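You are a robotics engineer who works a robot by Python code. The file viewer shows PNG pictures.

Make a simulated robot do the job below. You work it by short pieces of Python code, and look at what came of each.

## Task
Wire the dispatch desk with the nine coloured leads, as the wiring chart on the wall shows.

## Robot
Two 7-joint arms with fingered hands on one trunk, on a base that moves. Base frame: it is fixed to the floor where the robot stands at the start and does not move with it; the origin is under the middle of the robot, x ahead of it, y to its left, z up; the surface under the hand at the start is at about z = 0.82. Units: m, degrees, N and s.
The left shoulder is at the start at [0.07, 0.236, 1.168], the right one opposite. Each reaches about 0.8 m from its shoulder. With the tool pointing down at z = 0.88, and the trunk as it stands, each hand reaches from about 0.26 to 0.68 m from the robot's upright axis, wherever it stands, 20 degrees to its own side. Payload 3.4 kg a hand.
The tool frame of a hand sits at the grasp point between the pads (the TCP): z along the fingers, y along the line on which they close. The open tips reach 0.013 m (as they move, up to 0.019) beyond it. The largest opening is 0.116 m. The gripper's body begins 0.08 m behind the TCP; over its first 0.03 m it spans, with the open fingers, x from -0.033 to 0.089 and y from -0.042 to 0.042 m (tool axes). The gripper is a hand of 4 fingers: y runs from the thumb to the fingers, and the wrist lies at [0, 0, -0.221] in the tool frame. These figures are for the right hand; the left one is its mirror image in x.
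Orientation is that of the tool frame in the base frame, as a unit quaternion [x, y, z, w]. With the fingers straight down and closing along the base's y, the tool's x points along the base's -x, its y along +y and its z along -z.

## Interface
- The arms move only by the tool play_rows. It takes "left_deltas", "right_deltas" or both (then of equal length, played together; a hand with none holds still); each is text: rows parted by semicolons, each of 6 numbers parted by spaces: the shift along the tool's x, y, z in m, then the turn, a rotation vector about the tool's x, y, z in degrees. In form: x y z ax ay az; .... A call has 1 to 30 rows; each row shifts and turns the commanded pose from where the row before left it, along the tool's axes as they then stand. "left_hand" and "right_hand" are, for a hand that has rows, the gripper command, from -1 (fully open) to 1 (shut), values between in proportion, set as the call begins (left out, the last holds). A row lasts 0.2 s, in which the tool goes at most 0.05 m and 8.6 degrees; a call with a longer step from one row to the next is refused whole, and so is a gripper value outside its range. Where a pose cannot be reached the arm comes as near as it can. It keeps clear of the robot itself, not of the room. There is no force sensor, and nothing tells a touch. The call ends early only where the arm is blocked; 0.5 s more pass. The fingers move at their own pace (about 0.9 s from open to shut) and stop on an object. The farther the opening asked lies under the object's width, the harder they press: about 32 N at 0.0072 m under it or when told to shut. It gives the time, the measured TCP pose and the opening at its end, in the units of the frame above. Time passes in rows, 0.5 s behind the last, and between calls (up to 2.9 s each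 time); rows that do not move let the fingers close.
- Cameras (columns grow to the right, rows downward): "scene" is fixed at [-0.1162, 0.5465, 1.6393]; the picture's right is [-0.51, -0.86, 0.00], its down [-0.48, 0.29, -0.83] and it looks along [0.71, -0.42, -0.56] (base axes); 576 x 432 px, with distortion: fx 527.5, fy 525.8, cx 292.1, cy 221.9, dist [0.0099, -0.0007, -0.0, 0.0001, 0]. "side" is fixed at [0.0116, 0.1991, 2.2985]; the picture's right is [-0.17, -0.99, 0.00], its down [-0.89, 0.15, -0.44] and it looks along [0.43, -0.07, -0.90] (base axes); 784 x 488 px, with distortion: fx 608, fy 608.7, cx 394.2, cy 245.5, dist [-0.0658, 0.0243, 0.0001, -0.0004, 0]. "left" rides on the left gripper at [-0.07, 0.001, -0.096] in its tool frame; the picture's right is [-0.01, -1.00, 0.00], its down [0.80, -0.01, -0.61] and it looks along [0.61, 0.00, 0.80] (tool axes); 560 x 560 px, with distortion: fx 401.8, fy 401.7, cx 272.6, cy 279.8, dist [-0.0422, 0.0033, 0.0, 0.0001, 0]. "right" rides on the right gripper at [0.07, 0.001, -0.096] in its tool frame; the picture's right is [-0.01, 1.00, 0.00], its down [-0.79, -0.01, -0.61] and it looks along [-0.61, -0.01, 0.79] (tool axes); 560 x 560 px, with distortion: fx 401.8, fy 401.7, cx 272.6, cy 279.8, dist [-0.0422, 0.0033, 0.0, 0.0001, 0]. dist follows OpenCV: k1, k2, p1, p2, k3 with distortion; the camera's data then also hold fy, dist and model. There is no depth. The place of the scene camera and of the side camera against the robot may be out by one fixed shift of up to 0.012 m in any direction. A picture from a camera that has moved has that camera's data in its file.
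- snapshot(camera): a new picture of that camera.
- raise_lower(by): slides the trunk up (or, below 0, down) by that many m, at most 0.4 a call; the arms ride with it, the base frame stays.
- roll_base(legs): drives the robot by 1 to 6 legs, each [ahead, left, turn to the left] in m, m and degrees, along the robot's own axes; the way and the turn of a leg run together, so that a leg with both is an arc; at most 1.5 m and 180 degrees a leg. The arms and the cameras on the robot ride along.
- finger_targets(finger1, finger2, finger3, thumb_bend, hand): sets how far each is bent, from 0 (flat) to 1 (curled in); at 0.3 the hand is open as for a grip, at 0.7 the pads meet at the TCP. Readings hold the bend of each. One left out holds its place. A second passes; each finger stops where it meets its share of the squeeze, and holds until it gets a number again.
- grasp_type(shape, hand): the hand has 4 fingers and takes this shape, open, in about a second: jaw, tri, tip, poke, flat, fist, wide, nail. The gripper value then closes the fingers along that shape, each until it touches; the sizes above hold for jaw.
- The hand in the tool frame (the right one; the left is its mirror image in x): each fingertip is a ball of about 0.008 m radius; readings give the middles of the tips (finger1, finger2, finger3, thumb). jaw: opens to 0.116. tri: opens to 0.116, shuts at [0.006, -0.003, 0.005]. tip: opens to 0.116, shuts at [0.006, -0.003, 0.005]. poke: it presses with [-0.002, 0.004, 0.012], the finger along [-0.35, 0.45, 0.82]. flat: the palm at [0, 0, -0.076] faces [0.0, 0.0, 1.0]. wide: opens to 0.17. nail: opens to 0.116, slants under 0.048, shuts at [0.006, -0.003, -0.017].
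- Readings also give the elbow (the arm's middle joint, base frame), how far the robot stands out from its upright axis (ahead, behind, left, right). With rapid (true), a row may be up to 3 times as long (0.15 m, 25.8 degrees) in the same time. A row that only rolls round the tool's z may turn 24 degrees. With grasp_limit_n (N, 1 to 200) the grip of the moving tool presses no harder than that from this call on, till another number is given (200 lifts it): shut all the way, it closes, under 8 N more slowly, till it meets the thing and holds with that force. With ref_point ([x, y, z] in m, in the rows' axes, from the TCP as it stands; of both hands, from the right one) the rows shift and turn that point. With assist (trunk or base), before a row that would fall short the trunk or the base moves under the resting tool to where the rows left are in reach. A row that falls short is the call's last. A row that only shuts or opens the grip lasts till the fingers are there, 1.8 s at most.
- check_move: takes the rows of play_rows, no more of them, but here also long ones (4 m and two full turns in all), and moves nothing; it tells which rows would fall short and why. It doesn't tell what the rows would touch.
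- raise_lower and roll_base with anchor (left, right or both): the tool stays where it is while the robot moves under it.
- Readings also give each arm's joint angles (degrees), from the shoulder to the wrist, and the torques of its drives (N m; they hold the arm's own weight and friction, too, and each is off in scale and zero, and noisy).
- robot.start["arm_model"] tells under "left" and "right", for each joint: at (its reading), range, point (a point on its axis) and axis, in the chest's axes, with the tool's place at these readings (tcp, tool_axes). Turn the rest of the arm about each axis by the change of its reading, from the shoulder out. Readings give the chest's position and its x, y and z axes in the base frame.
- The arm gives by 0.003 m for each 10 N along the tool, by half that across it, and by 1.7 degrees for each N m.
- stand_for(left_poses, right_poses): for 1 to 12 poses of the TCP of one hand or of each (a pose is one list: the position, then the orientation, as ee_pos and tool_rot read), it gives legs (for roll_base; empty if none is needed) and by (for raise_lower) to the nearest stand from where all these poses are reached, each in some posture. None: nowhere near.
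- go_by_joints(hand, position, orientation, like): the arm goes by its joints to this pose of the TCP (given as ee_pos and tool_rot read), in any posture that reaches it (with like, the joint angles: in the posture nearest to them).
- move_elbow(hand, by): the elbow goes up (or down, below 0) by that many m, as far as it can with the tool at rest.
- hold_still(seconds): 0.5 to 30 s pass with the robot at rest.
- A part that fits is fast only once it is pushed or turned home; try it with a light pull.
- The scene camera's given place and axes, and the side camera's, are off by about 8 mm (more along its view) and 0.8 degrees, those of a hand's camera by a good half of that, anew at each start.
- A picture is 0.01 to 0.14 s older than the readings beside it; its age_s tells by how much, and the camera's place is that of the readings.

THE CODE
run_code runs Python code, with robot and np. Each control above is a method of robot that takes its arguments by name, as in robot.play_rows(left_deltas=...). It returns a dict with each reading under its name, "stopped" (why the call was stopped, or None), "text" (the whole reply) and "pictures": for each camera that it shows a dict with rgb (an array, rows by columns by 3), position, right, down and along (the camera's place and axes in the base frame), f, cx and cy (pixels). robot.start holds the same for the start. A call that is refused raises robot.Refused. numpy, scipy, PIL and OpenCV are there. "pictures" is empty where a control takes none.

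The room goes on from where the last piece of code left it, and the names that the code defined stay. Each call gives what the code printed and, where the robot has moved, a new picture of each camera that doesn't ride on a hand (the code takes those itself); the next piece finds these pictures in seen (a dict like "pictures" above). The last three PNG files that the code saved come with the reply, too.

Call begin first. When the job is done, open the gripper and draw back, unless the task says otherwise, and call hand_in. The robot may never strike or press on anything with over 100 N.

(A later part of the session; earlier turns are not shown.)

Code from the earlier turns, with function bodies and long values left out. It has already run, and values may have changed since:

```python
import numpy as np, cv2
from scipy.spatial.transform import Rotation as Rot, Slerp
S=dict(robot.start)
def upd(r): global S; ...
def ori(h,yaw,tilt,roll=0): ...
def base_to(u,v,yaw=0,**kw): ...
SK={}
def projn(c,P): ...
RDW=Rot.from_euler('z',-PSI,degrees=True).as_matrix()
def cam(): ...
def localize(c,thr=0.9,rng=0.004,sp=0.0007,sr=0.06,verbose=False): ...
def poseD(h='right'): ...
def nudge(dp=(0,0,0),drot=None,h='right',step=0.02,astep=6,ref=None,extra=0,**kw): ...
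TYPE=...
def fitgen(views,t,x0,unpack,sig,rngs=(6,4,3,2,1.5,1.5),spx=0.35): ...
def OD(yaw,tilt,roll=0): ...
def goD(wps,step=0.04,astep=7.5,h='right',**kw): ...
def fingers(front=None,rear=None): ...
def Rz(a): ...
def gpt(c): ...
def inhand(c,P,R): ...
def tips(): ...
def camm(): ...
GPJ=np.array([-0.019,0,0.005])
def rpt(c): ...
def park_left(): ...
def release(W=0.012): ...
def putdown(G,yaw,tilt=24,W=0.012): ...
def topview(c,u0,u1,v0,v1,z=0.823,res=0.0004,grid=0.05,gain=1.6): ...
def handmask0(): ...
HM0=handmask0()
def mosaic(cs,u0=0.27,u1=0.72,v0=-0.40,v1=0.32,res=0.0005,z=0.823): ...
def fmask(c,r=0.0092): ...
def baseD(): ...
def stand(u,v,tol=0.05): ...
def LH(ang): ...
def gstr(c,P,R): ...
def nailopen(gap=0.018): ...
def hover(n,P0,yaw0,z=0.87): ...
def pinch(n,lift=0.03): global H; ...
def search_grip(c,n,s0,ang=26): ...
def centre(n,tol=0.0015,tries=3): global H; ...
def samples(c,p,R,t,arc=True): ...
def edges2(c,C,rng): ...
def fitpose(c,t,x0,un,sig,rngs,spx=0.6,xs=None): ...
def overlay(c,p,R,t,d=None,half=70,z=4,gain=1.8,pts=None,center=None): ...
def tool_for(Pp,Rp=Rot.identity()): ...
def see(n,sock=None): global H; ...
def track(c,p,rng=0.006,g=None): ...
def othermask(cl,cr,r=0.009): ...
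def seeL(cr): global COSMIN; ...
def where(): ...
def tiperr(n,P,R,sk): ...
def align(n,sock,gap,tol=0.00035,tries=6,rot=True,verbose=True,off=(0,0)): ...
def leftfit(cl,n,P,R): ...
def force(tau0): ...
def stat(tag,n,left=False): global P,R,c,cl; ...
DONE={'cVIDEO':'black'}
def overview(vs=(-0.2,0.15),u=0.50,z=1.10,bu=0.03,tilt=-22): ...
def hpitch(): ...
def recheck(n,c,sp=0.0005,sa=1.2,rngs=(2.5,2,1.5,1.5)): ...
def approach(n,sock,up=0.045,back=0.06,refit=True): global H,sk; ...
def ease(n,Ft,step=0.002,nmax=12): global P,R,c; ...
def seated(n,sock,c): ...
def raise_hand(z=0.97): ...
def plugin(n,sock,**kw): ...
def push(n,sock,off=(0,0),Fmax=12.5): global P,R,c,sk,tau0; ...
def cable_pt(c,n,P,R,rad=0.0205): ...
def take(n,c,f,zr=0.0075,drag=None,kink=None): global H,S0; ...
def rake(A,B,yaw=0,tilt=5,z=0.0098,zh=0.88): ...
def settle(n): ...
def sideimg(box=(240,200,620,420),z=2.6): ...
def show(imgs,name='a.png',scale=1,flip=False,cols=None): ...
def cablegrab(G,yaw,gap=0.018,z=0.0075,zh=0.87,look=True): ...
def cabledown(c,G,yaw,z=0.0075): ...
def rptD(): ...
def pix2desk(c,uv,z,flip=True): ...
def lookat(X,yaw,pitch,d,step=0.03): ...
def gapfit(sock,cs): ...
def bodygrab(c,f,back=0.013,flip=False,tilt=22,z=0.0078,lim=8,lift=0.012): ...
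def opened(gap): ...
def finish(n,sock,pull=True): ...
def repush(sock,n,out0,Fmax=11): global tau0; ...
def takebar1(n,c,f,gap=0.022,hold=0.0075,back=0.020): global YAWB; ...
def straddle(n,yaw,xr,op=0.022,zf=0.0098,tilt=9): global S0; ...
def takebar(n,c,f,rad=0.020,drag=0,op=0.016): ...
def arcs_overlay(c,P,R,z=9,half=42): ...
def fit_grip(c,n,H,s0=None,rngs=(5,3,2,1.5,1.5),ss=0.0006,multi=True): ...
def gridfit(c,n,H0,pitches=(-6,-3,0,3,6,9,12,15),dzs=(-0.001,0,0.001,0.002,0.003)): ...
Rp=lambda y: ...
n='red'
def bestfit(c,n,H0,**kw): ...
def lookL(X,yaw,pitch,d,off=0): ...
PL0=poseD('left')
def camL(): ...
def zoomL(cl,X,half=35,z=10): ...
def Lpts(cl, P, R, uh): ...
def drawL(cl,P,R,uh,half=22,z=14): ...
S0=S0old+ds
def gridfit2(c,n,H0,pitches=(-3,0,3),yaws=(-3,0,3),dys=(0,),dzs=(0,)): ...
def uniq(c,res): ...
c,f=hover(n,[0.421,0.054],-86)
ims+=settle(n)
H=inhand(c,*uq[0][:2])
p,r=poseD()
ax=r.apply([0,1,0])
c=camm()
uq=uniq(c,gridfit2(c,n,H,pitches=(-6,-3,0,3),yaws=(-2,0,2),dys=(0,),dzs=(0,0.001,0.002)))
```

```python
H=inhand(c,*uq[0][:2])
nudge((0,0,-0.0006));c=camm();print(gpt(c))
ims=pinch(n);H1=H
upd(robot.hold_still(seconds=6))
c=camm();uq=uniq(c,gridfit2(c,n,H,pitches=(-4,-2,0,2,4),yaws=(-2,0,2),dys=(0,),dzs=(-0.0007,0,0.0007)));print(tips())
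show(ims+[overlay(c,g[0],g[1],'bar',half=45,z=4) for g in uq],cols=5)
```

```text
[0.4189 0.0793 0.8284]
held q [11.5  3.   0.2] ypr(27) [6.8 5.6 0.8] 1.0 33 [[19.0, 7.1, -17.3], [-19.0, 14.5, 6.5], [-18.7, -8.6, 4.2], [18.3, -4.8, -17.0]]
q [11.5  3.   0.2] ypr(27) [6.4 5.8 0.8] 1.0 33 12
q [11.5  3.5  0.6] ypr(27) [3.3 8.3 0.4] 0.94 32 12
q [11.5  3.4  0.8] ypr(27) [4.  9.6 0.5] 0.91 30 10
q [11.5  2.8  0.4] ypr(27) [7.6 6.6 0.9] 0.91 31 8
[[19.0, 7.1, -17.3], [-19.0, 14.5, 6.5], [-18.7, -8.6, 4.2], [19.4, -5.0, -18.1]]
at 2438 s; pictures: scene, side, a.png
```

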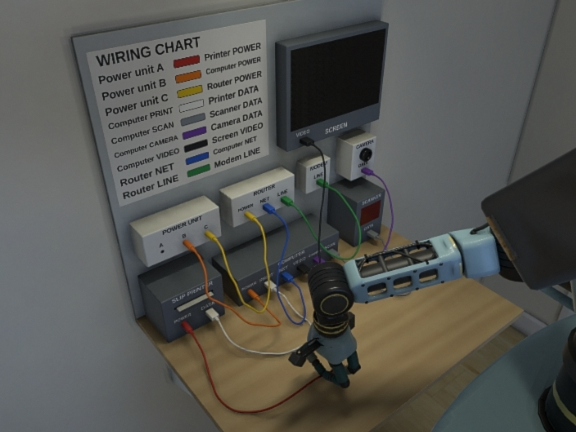

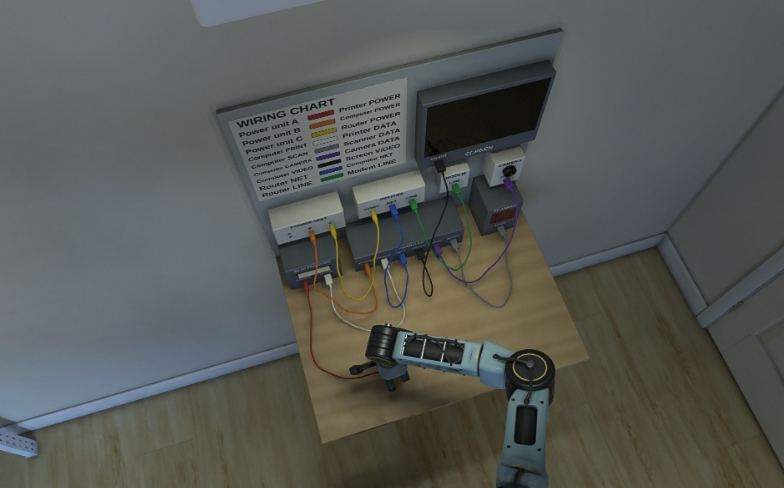

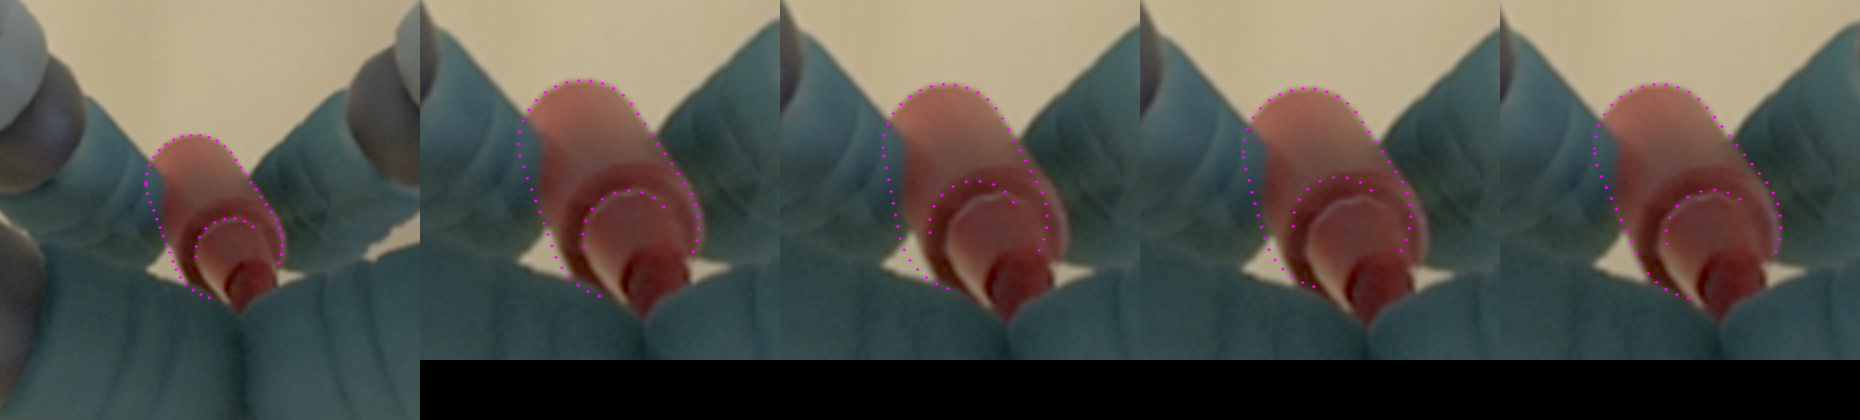

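```python
H=inhand(c,*uq[0][:2])
goD([tool_for([0.45,0.085,0.91],Rz(-65)),tool_for([0.50,0.14,0.97],Rz(-35))],step=0.015,astep=5)
base_to(0.05,0.40,anchor='right')
goD([tool_for([0.56,0.21,1.015],Rz(-10)),tool_for([0.63,0.25,1.025],Rz(0))],step=0.015,astep=5)
base_to(0.175,0.44,anchor='right')
c=localize(camm(),rng=0.003);uq=uniq(c,gridfit2(c,n,H,pitches=(-3,0,3),yaws=(-2,0,2),dys=(0,),dzs=(-0.0007,0,0.0007)));print(tips(),S['right_joint angles'],c['n'])
show([overlay(c,g[0],g[1],'bar',half=45,z=4) for g in uq[:3]]+[c['rgb'][::-1,::-1]],cols=5)
```

```text
q [11.5  3.3  0.2] ypr(27) [2.8 3.7 0.5] 1.0 33 11
q [11.5  3.2  0.7] ypr(27) [3.1 7.2 0.4] 0.91 29 8
q [11.5  2.8  0.5] ypr(27) [6.  5.4 0.7] 0.93 27 6
q [11.5  2.9  0.7] ypr(27) [5.4 6.4 0.6] 0.9 27 6
[[19.0, 7.1, -17.3], [-18.5, 14.7, 5.9], [-19.4, -7.2, 5.4], [19.5, -4.2, -17.8]] [95.6, 62.4, -107.4, 141.1, 48.5, -79.1, 1.0] 18
at 2452 s; pictures: scene, side, a.png
```

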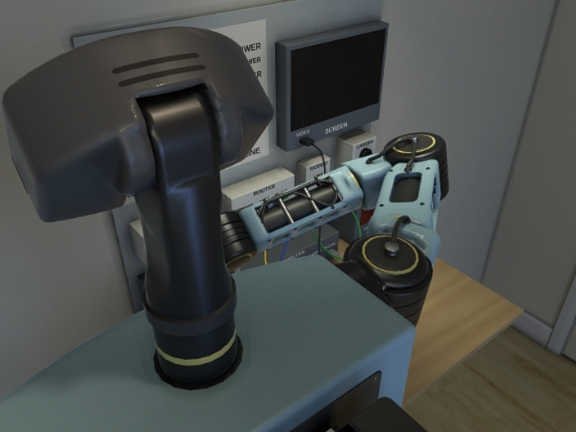

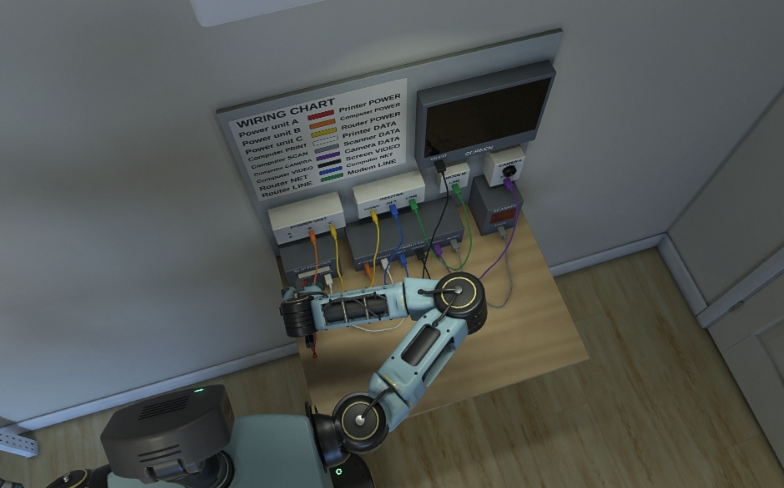

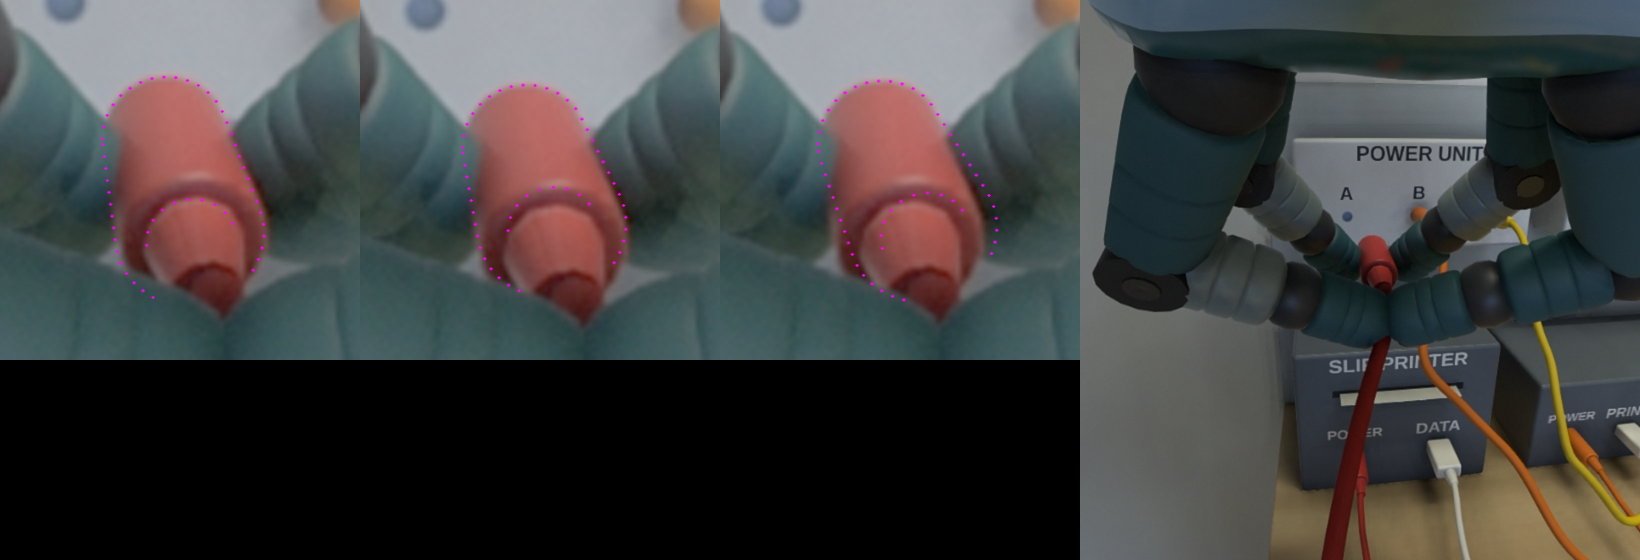

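```python
H=inhand(c,*uq[0][:2]);print('elbow',RDW@np.array(S['right_elbow']))
s=SK['A'];w=lookL(s,-66,3,0.275,off=3);w1=(np.array([0.52,0.72,1.06]),ori('left',-55,25));w2=(w[0]+[-0.03,0.08,0.02],w[1])
goD([w1,w2],h='left');goD([w],h='left',step=0.02)
a,c,g=approach(n,'A',up=0.012,back=0.06,refit=False)
print('elbow',RDW@np.array(S['right_elbow']))
cl=camL()
show(a+[cl['rgb'][::-1,::-1],zoomL(cl,s)])
```

```text
elbow [ 0.3897 -0.0226  1.2614]
high q [11.5  3.3  0.2] ypr(27) [2.8 3.7 0.5] -> q [11.5  3.4  0.3] ypr(27) [2.7 3.4 0.4] 0.94 32 11 q [95.4, 57.3, -104.4, 125.9, 55.8, -72.4, -11.7]
align 1 n 6 gap 21.3 tip err [ 0.13 -0.48] ang [-0.   0.1  0.1]
near dtip [ 0.02 -0.02  0.37] q [11.5  3.4  0.4] ypr(27) [2.6 3.2 0.4] 0.88 30 11
elbow [ 0.4302 -0.0022  1.2608]
at 2462 s; pictures: scene, side, a.png
```

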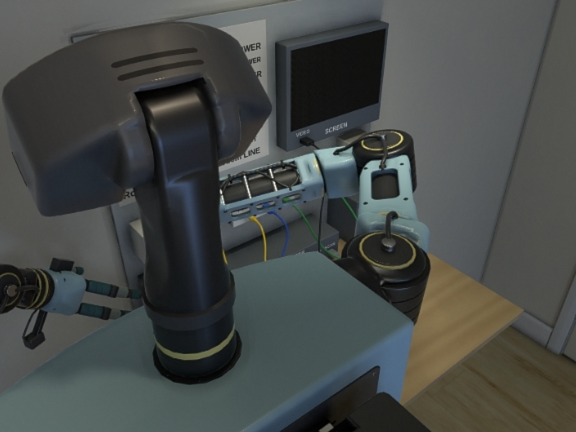

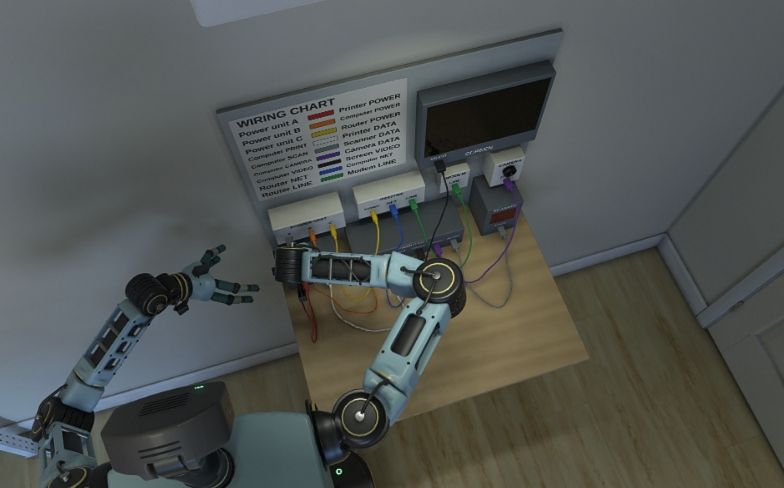

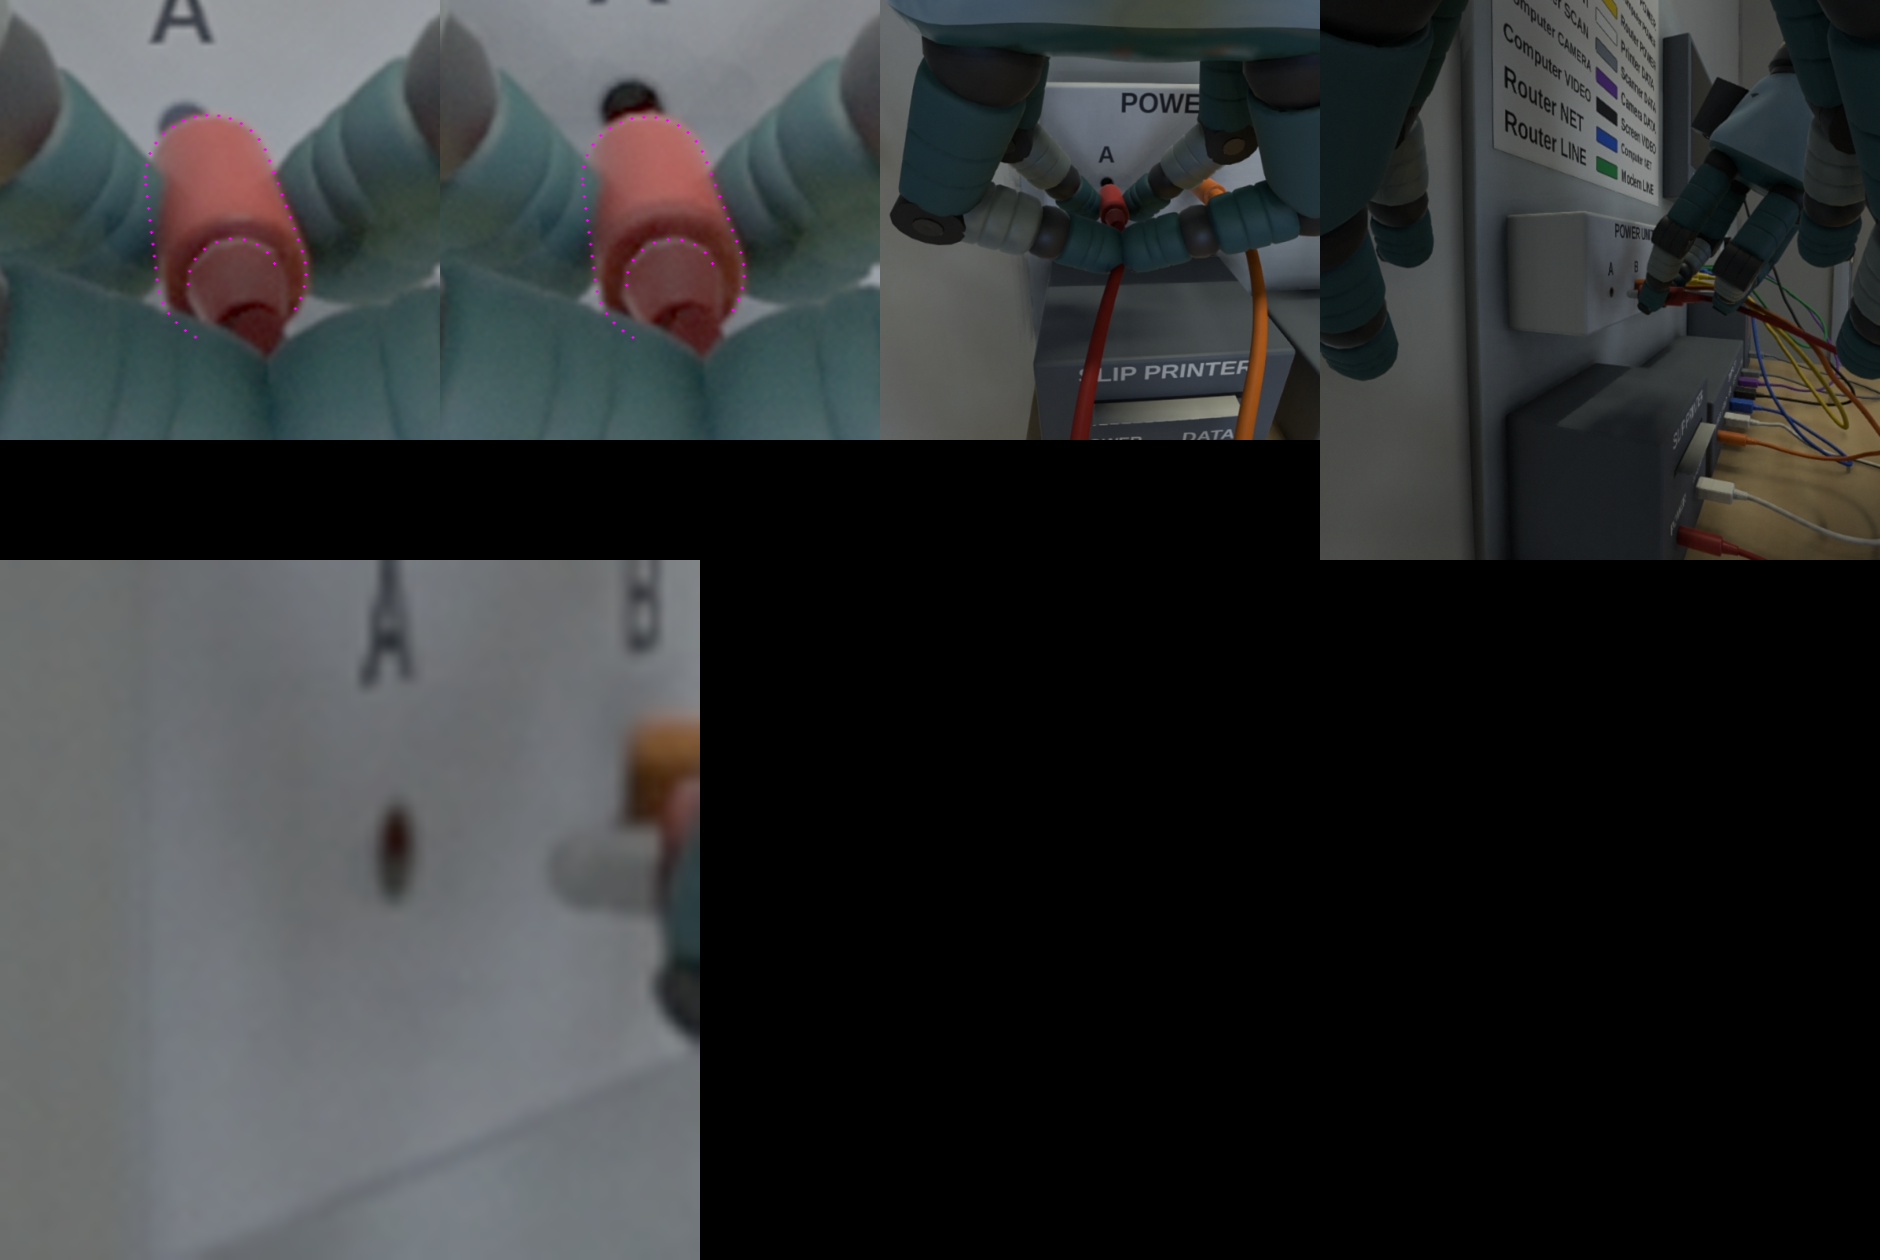

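```python
H=inhand(c,*g[:2])
u=projn(cl,s);x0,y0=int(u[0])-35,int(u[1])-35
uh=np.array([x0+(700-395)/10-0.5,y0+(700-293)/10-0.5])
c,P,R=align(n,'A',0.0089+0.006,tol=0.0004)
cl=camL();g=recheck(n,c);print(g[2]['dtip'],tiperr(n,P,R,s)*1000,gstr(c,*g[:2]))
pts=[projn(c,s+[0,0.0033*np.cos(a),0.0033*np.sin(a)]) for a in np.linspace(0,2*np.pi,12,endpoint=False)]
show([drawL(cl,P,R,uh),overlay(c,P,R,'bar',half=48,z=6,pts=pts)])
```

```text
align 1 n 6 gap 14.5 tip err [0.24 0.3 ] ang [ 0.  -0.3 -0.2]
[ 0.006  -0.0824  0.0047] [-5.6128  0.2447  0.3033] q [11.5  3.3  0.4] ypr(27) [2.4 3.2 0.4]
at 2462 s; pictures: scene, side, a.png
```

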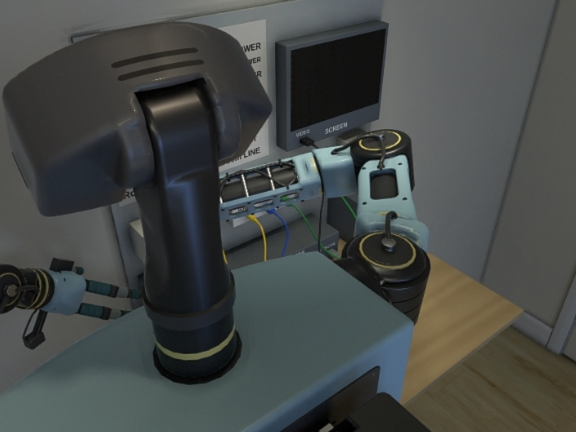

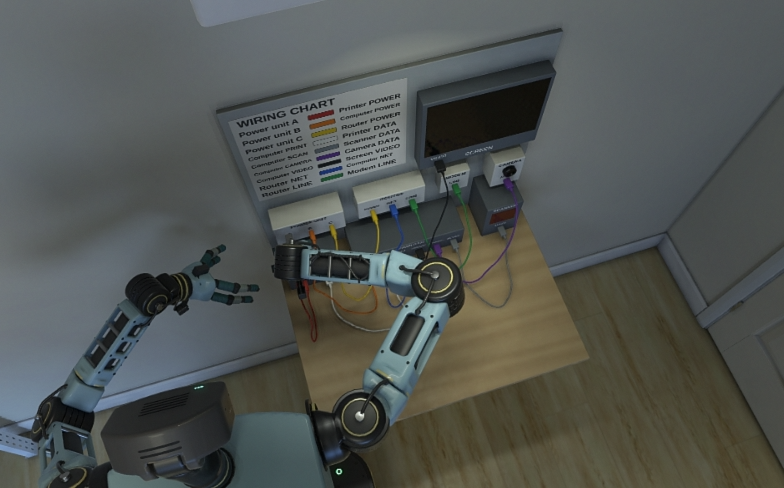

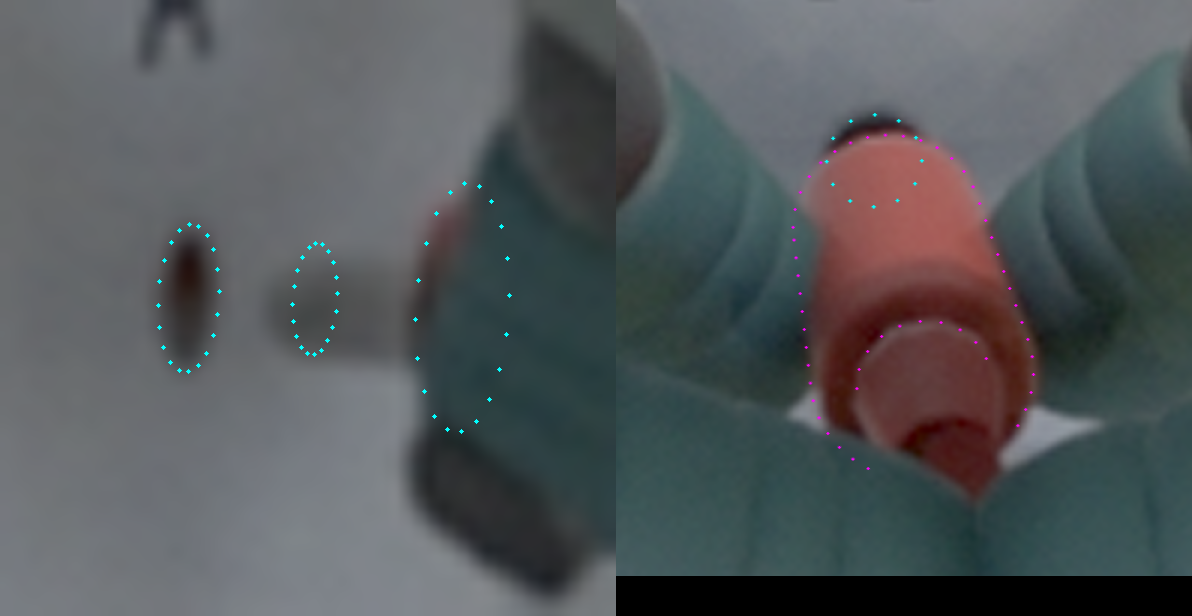

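```python
ok=push(n,'A',off=(0,0.0003))
cl=camL();print(tips())
show([drawL(cl,P,R,uh),overlay(c,P,R,'bar',half=45,z=6)])
```

```text
align 1 n 6 gap 15.5 tip err [0.32 0.47] ang [ 0.  -0.5 -0.3]
11.0(-0.5,-0.5)F-1 10.0(0.3,0.1)F0 8.5(0.1,0.6)F2 7.2(-0.0,0.2)F3 6.2(-0.1,0.1)F4 5.8(-0.3,-0.1)F5 4.8(-0.4,0.4)F7 3.7(-0.2,0.5)F8 3.2(-0.1,0.5)F11 -0.2(-0.1,0.5)F7 SNAP -0.7(0.1,0.2)F7 -1.1(0.0,0.3)F13 OK
[[19.0, 7.1, -17.3], [-18.5, 14.7, 5.9], [-19.5, -8.0, 4.9], [19.5, -4.2, -17.8]]
at 2471 s; pictures: scene, side, a.png
```

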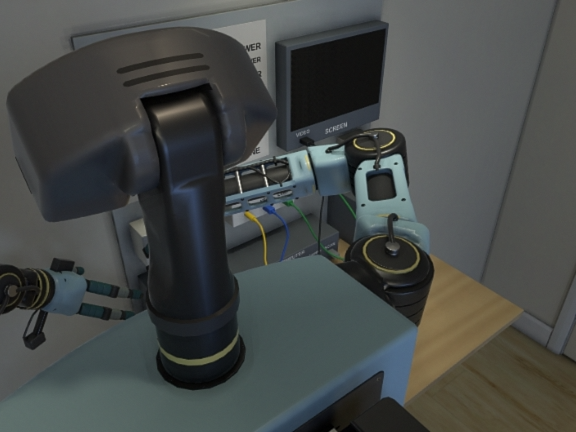

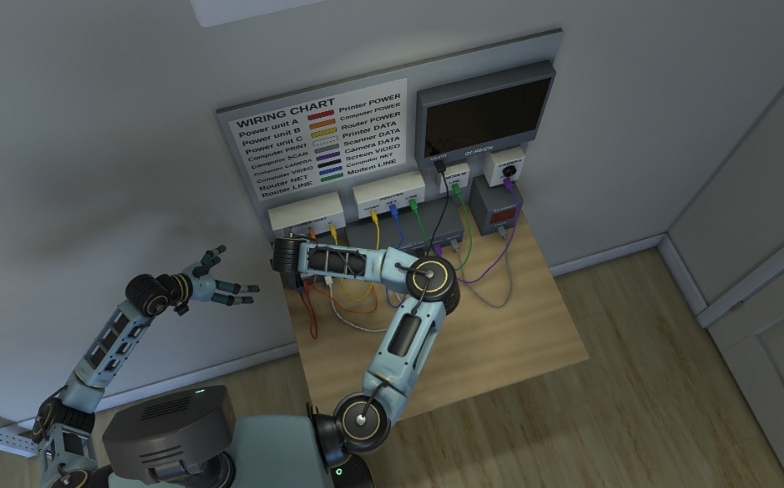

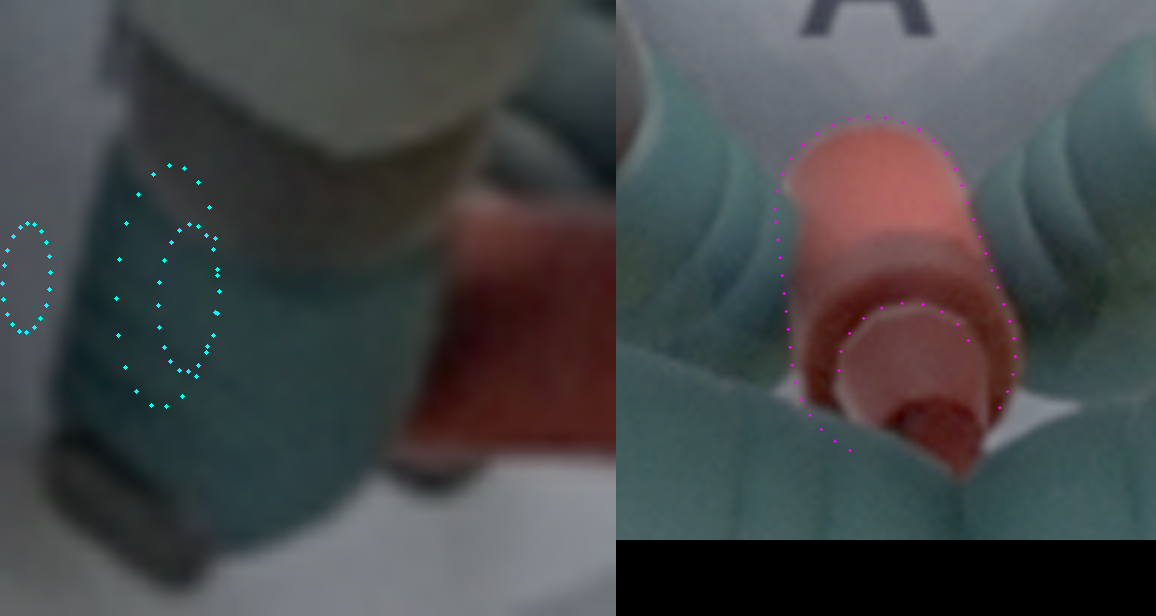

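```python
ims=finish(n,'A');cl=camL()
show(ims+[drawL(cl,s,Rot.identity(),uh),cl['rgb'][::-1,::-1]],cols=4)
```

```text
-1.1/F10 -0.7/F5 -0.4/F2 0.0/F-1 0.6/F-4
pull gave mm 1.7
0.6/F-3 0.2/F1 -0.2/F4
A red out by mm -0.63 inl 0.65 68 labels 4
at 2478 s; pictures: scene, side, a.png
```

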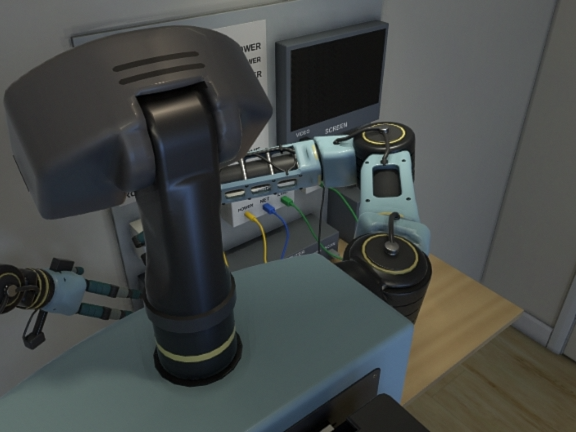

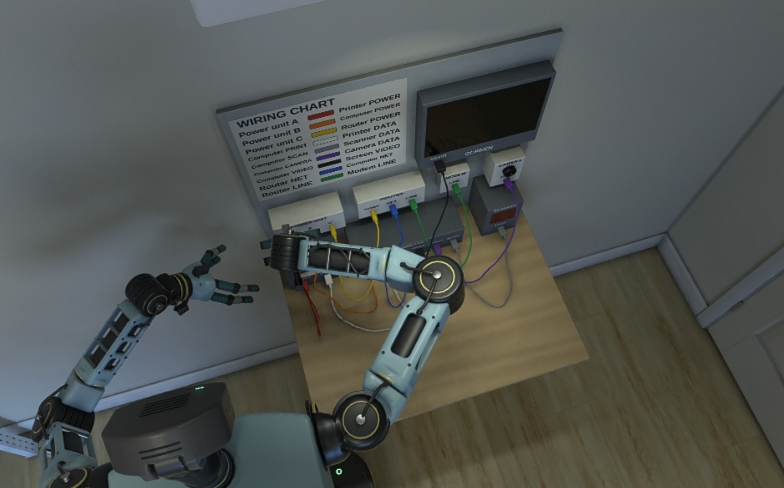

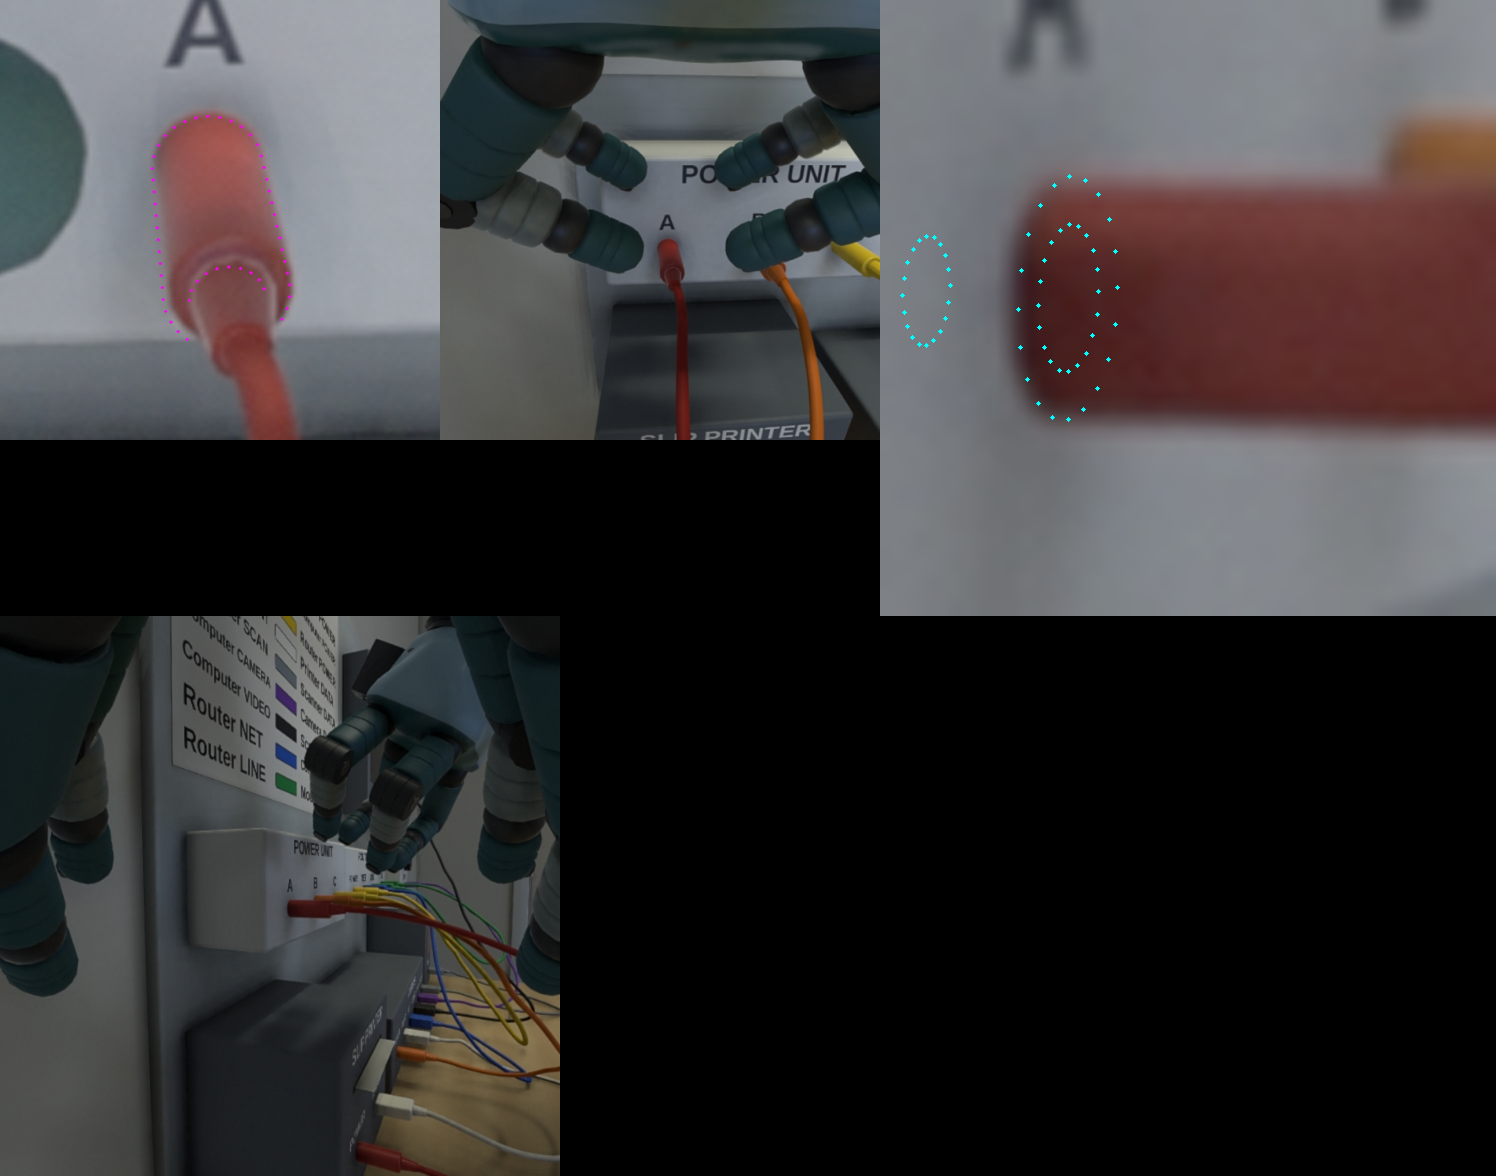

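```python
nudge((-0.06,0,0.06),step=0.02)
goD([w2,w1,PL0],h='left')
base_to(0.08,0.44)
goD([(np.array([0.54,0.25,1.11]),OD(0,8))])
fingers(front=0,rear=0)
SV=[]
for v,yw in ((0.36,-20),(0.22,0),(0.09,0),(-0.04,0),(-0.17,0),(-0.30,0),(-0.42,20)):
    b=baseD()
    if abs(b[1]-0.22-v)>0.10: base_to(0.08,min(v+0.20,0.52))
    goD([(np.array([0.54,v,1.11]),OD(yw,8))]);SV.append(localize(cam()));print(v,SV[-1]['n'],round(SV[-1]['rms'],2),(SV[-1]['dv'][3:]*1000).round(1))
show([c_['rgb'][::-1,::-1] for c_ in SV[:6]],cols=3)
```

```text
0.36 12 0.06 [ 0.2 -0.6 -0.9]
0.22 22 0.05 [-1.1  0.3 -0.1]
0.09 47 0.08 [-1.2  0.  -0.2]
-0.04 49 0.06 [-0.   0.1 -0.5]
-0.17 31 0.08 [-0.9  1.1 -0.3]
-0.3 21 0.07 [ 0.8 -0.1  0.1]
-0.42 16 0.06 [ 0.1  0.3 -0.1]
at 2507 s; pictures: scene, side, a.png
```

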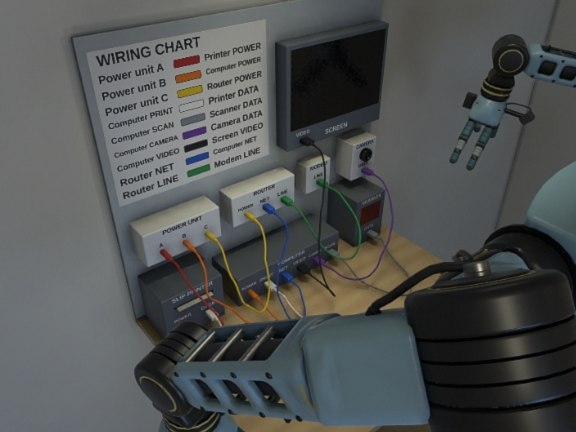

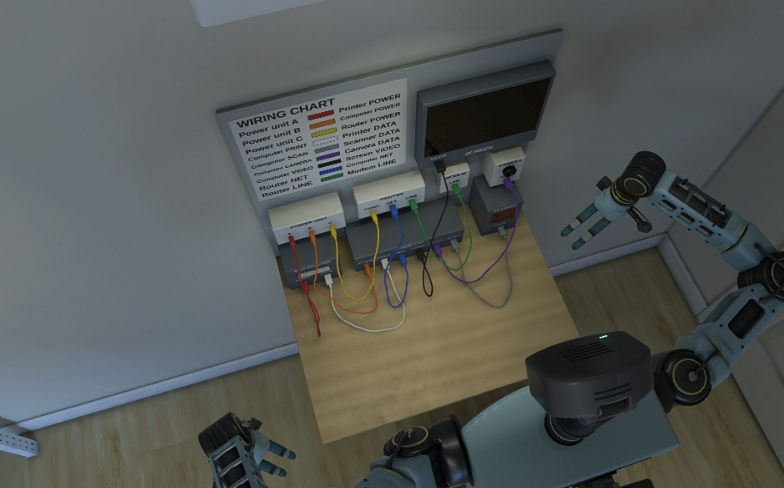

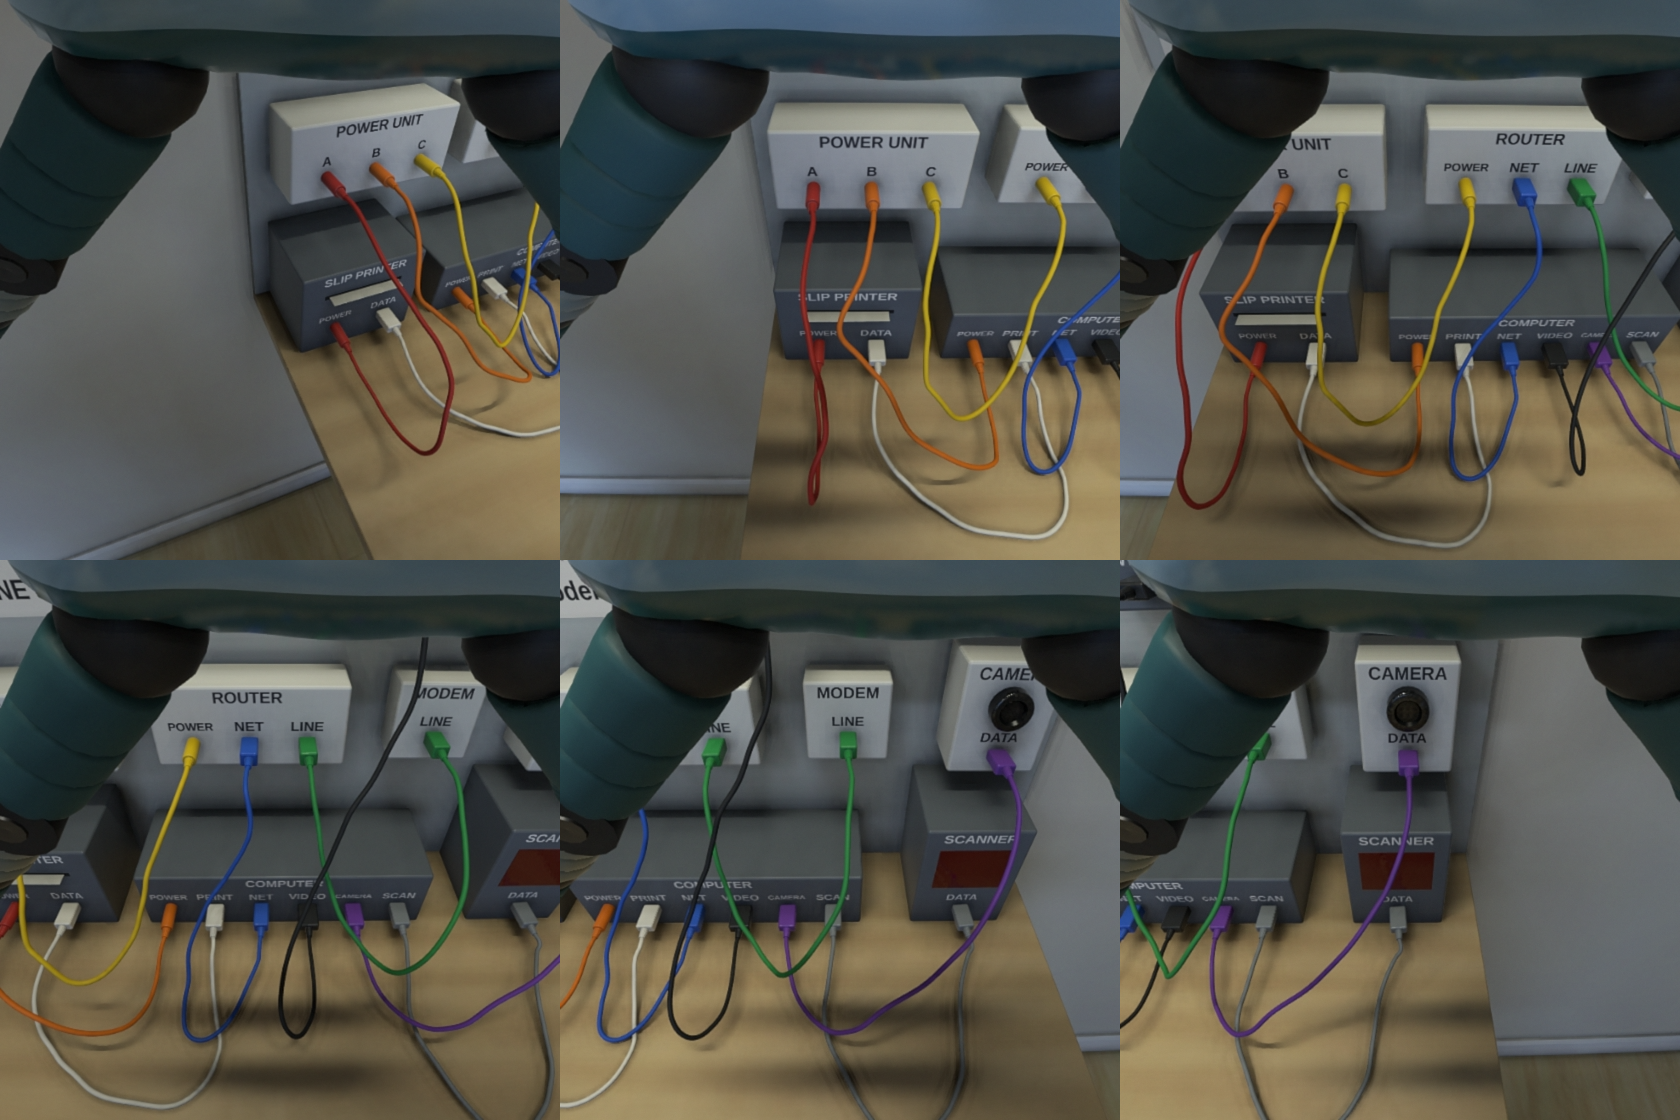

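```python
for v,yw in ((-0.27,25),(-0.02,-20)):
    b=baseD()
    if abs(b[1]-0.22-v)>0.10: base_to(0.08,v+0.20)
    goD([(np.array([0.55,v,1.21]),OD(yw,18))]);SV.append(localize(cam()));print(v,SV[-1]['n'],round(SV[-1]['rms'],2))
Dm=cv2.distanceTransform((1-np.pad(HM0,1,constant_values=1)).astype(np.uint8),cv2.DIST_L2,3)[1:-1,1:-1]
def vis(c_,X):
    u=projn(c_,X)
    return 0<=u[0]<560 and 0<=u[1]<560 and Dm[int(u[1]),int(u[0])]>14
GF={};tiles=[]
for k in SK:
    cs=[c_ for c_ in SV if vis(c_,SK[k]) and vis(c_,SK[k]-[0.028,0,0]) and np.linalg.norm(c_['position']-SK[k])<0.52]
    print(len(cs),end=' ')
    GF[k]=(gapfit(k,cs),cs)
```

```text
-0.27 27 0.07
-0.02 31 0.04
5 scanner out mm 0.54 dv,dz [ 0.11 -0.01] pitch,yaw [1.  2.7] inl 0.89
5 cSCAN out mm 0.36 dv,dz [0.25 0.11] pitch,yaw [2.5 0. ] inl 0.85
5 cCAMERA out mm 0.46 dv,dz [0.14 0.24] pitch,yaw [0.3 2.2] inl 0.73
5 cVIDEO out mm 0.41 dv,dz [ 0.03 -0.04] pitch,yaw [1.2 1.4] inl 0.78
5 cNET out mm 0.36 dv,dz [0.09 0.33] pitch,yaw [-0.1  0.2] inl 0.75
5 cPRINT out mm 0.14 dv,dz [-0.01 -0.09] pitch,yaw [1.7 0.1] inl 0.8
5 cPOWER out mm 0.26 dv,dz [-0.1   0.36] pitch,yaw [ 1.3 -0.2] inl 0.85
3 pPOWER out mm 0.35 dv,dz [0.02 0.3 ] pitch,yaw [0.9 0.4] inl 0.91
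4 pDATA out mm 0.2 dv,dz [0.   0.13] pitch,yaw [2.4 0.7] inl 0.88
2 A out mm -0.23 dv,dz [-0.13  0.19] pitch,yaw [1.3 0.4] inl 0.96
3 B out mm -0.13 dv,dz [0.02 0.12] pitch,yaw [ 1.3 -0.3] inl 0.95
4 C out mm 0.06 dv,dz [0.04 0.11] pitch,yaw [2.  1.2] inl 0.92
4 rPOWER out mm 0.19 dv,dz [-0.08 -0.05] pitch,yaw [0.3 1.1] inl 0.91
4 rNET out mm -0.02 dv,dz [ 0.1  -0.01] pitch,yaw [0.6 0.6] inl 0.87
5 rLINE out mm 0.13 dv,dz [-0.    0.19] pitch,yaw [0.8 1. ] inl 0.87
4 modem out mm -0.07 dv,dz [0.09 0.17] pitch,yaw [1.9 0.3] inl 0.83
4 camera out mm 0.49 dv,dz [-0.18  0.06] pitch,yaw [3.1 0.9] inl 0.87
2 video out mm 0.38 dv,dz [0.14 0.3 ] pitch,yaw [ 1.8 -0.8] inl 1.0
at 2513 s; pictures: scene, side
```

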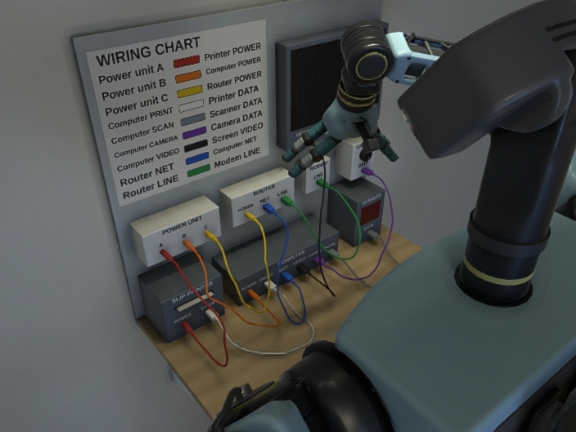

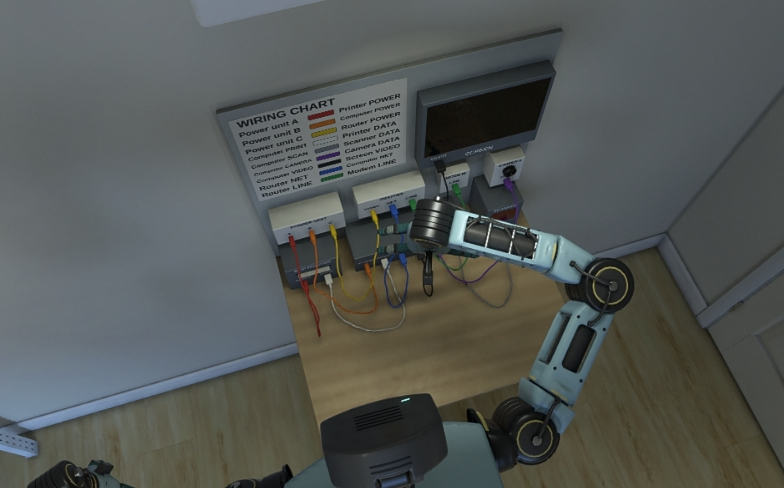

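```python
tiles=[]
for k,(x,cs) in GF.items():
    t=TYPE[DONE[k]];s_=SK[k]
    un=lambda x,i:(cs[i],s_+x[:3],Rot.from_rotvec(np.radians([0,x[3],x[4]])),None)
    x2,info=fitgen(cs,t,np.array([-0.0026,0,0,0,0]),un,[0.003,0.0004,0.0004,3,3],rngs=(4,4,3,3,2,1.5,1.5))
    print(k,DONE[k],round(-x[0]*1000,1),round(-x2[0]*1000,1),end=' | ')
    c_=max(cs,key=lambda c_:np.hypot(*(c_['position']-s_)[1:])/np.linalg.norm(c_['position']-s_)**2)
    u=projn(c_,s_-[0.01,0,0]);im=np.pad(c_['rgb'],((40,40),(40,40),(0,0)))[int(u[1])+10:int(u[1])+70,int(u[0])+10:int(u[0])+70][::-1,::-1]
    im=cv2.resize(np.clip(255*(im/255.)**(1/1.5),0,255).astype(np.uint8),None,fx=5,fy=5,interpolation=cv2.INTER_CUBIC)
    cv2.putText(im,k,(5,20),cv2.FONT_HERSHEY_SIMPLEX,0.7,(0,255,255),2);tiles.append(im)
show(tiles,cols=6)
```

```text
scanner grey 0.5 0.6 | cSCAN grey 0.4 0.3 | cCAMERA purple 0.5 0.5 | cVIDEO black 0.4 0.5 | cNET blue 0.4 0.3 | cPRINT white 0.1 0.2 | cPOWER orange 0.3 0.3 | pPOWER red 0.3 0.3 | pDATA white 0.2 0.2 | A red -0.2 -0.2 | B orange -0.1 -0.1 | C yellow 0.1 0.1 | rPOWER yellow 0.2 0.2 | rNET blue -0.0 -0.0 | rLINE green 0.1 0.2 | modem green -0.1 -0.1 | camera purple 0.5 0.5 | video black 0.4 0.4 |
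at 2513 s; pictures: a.png
```

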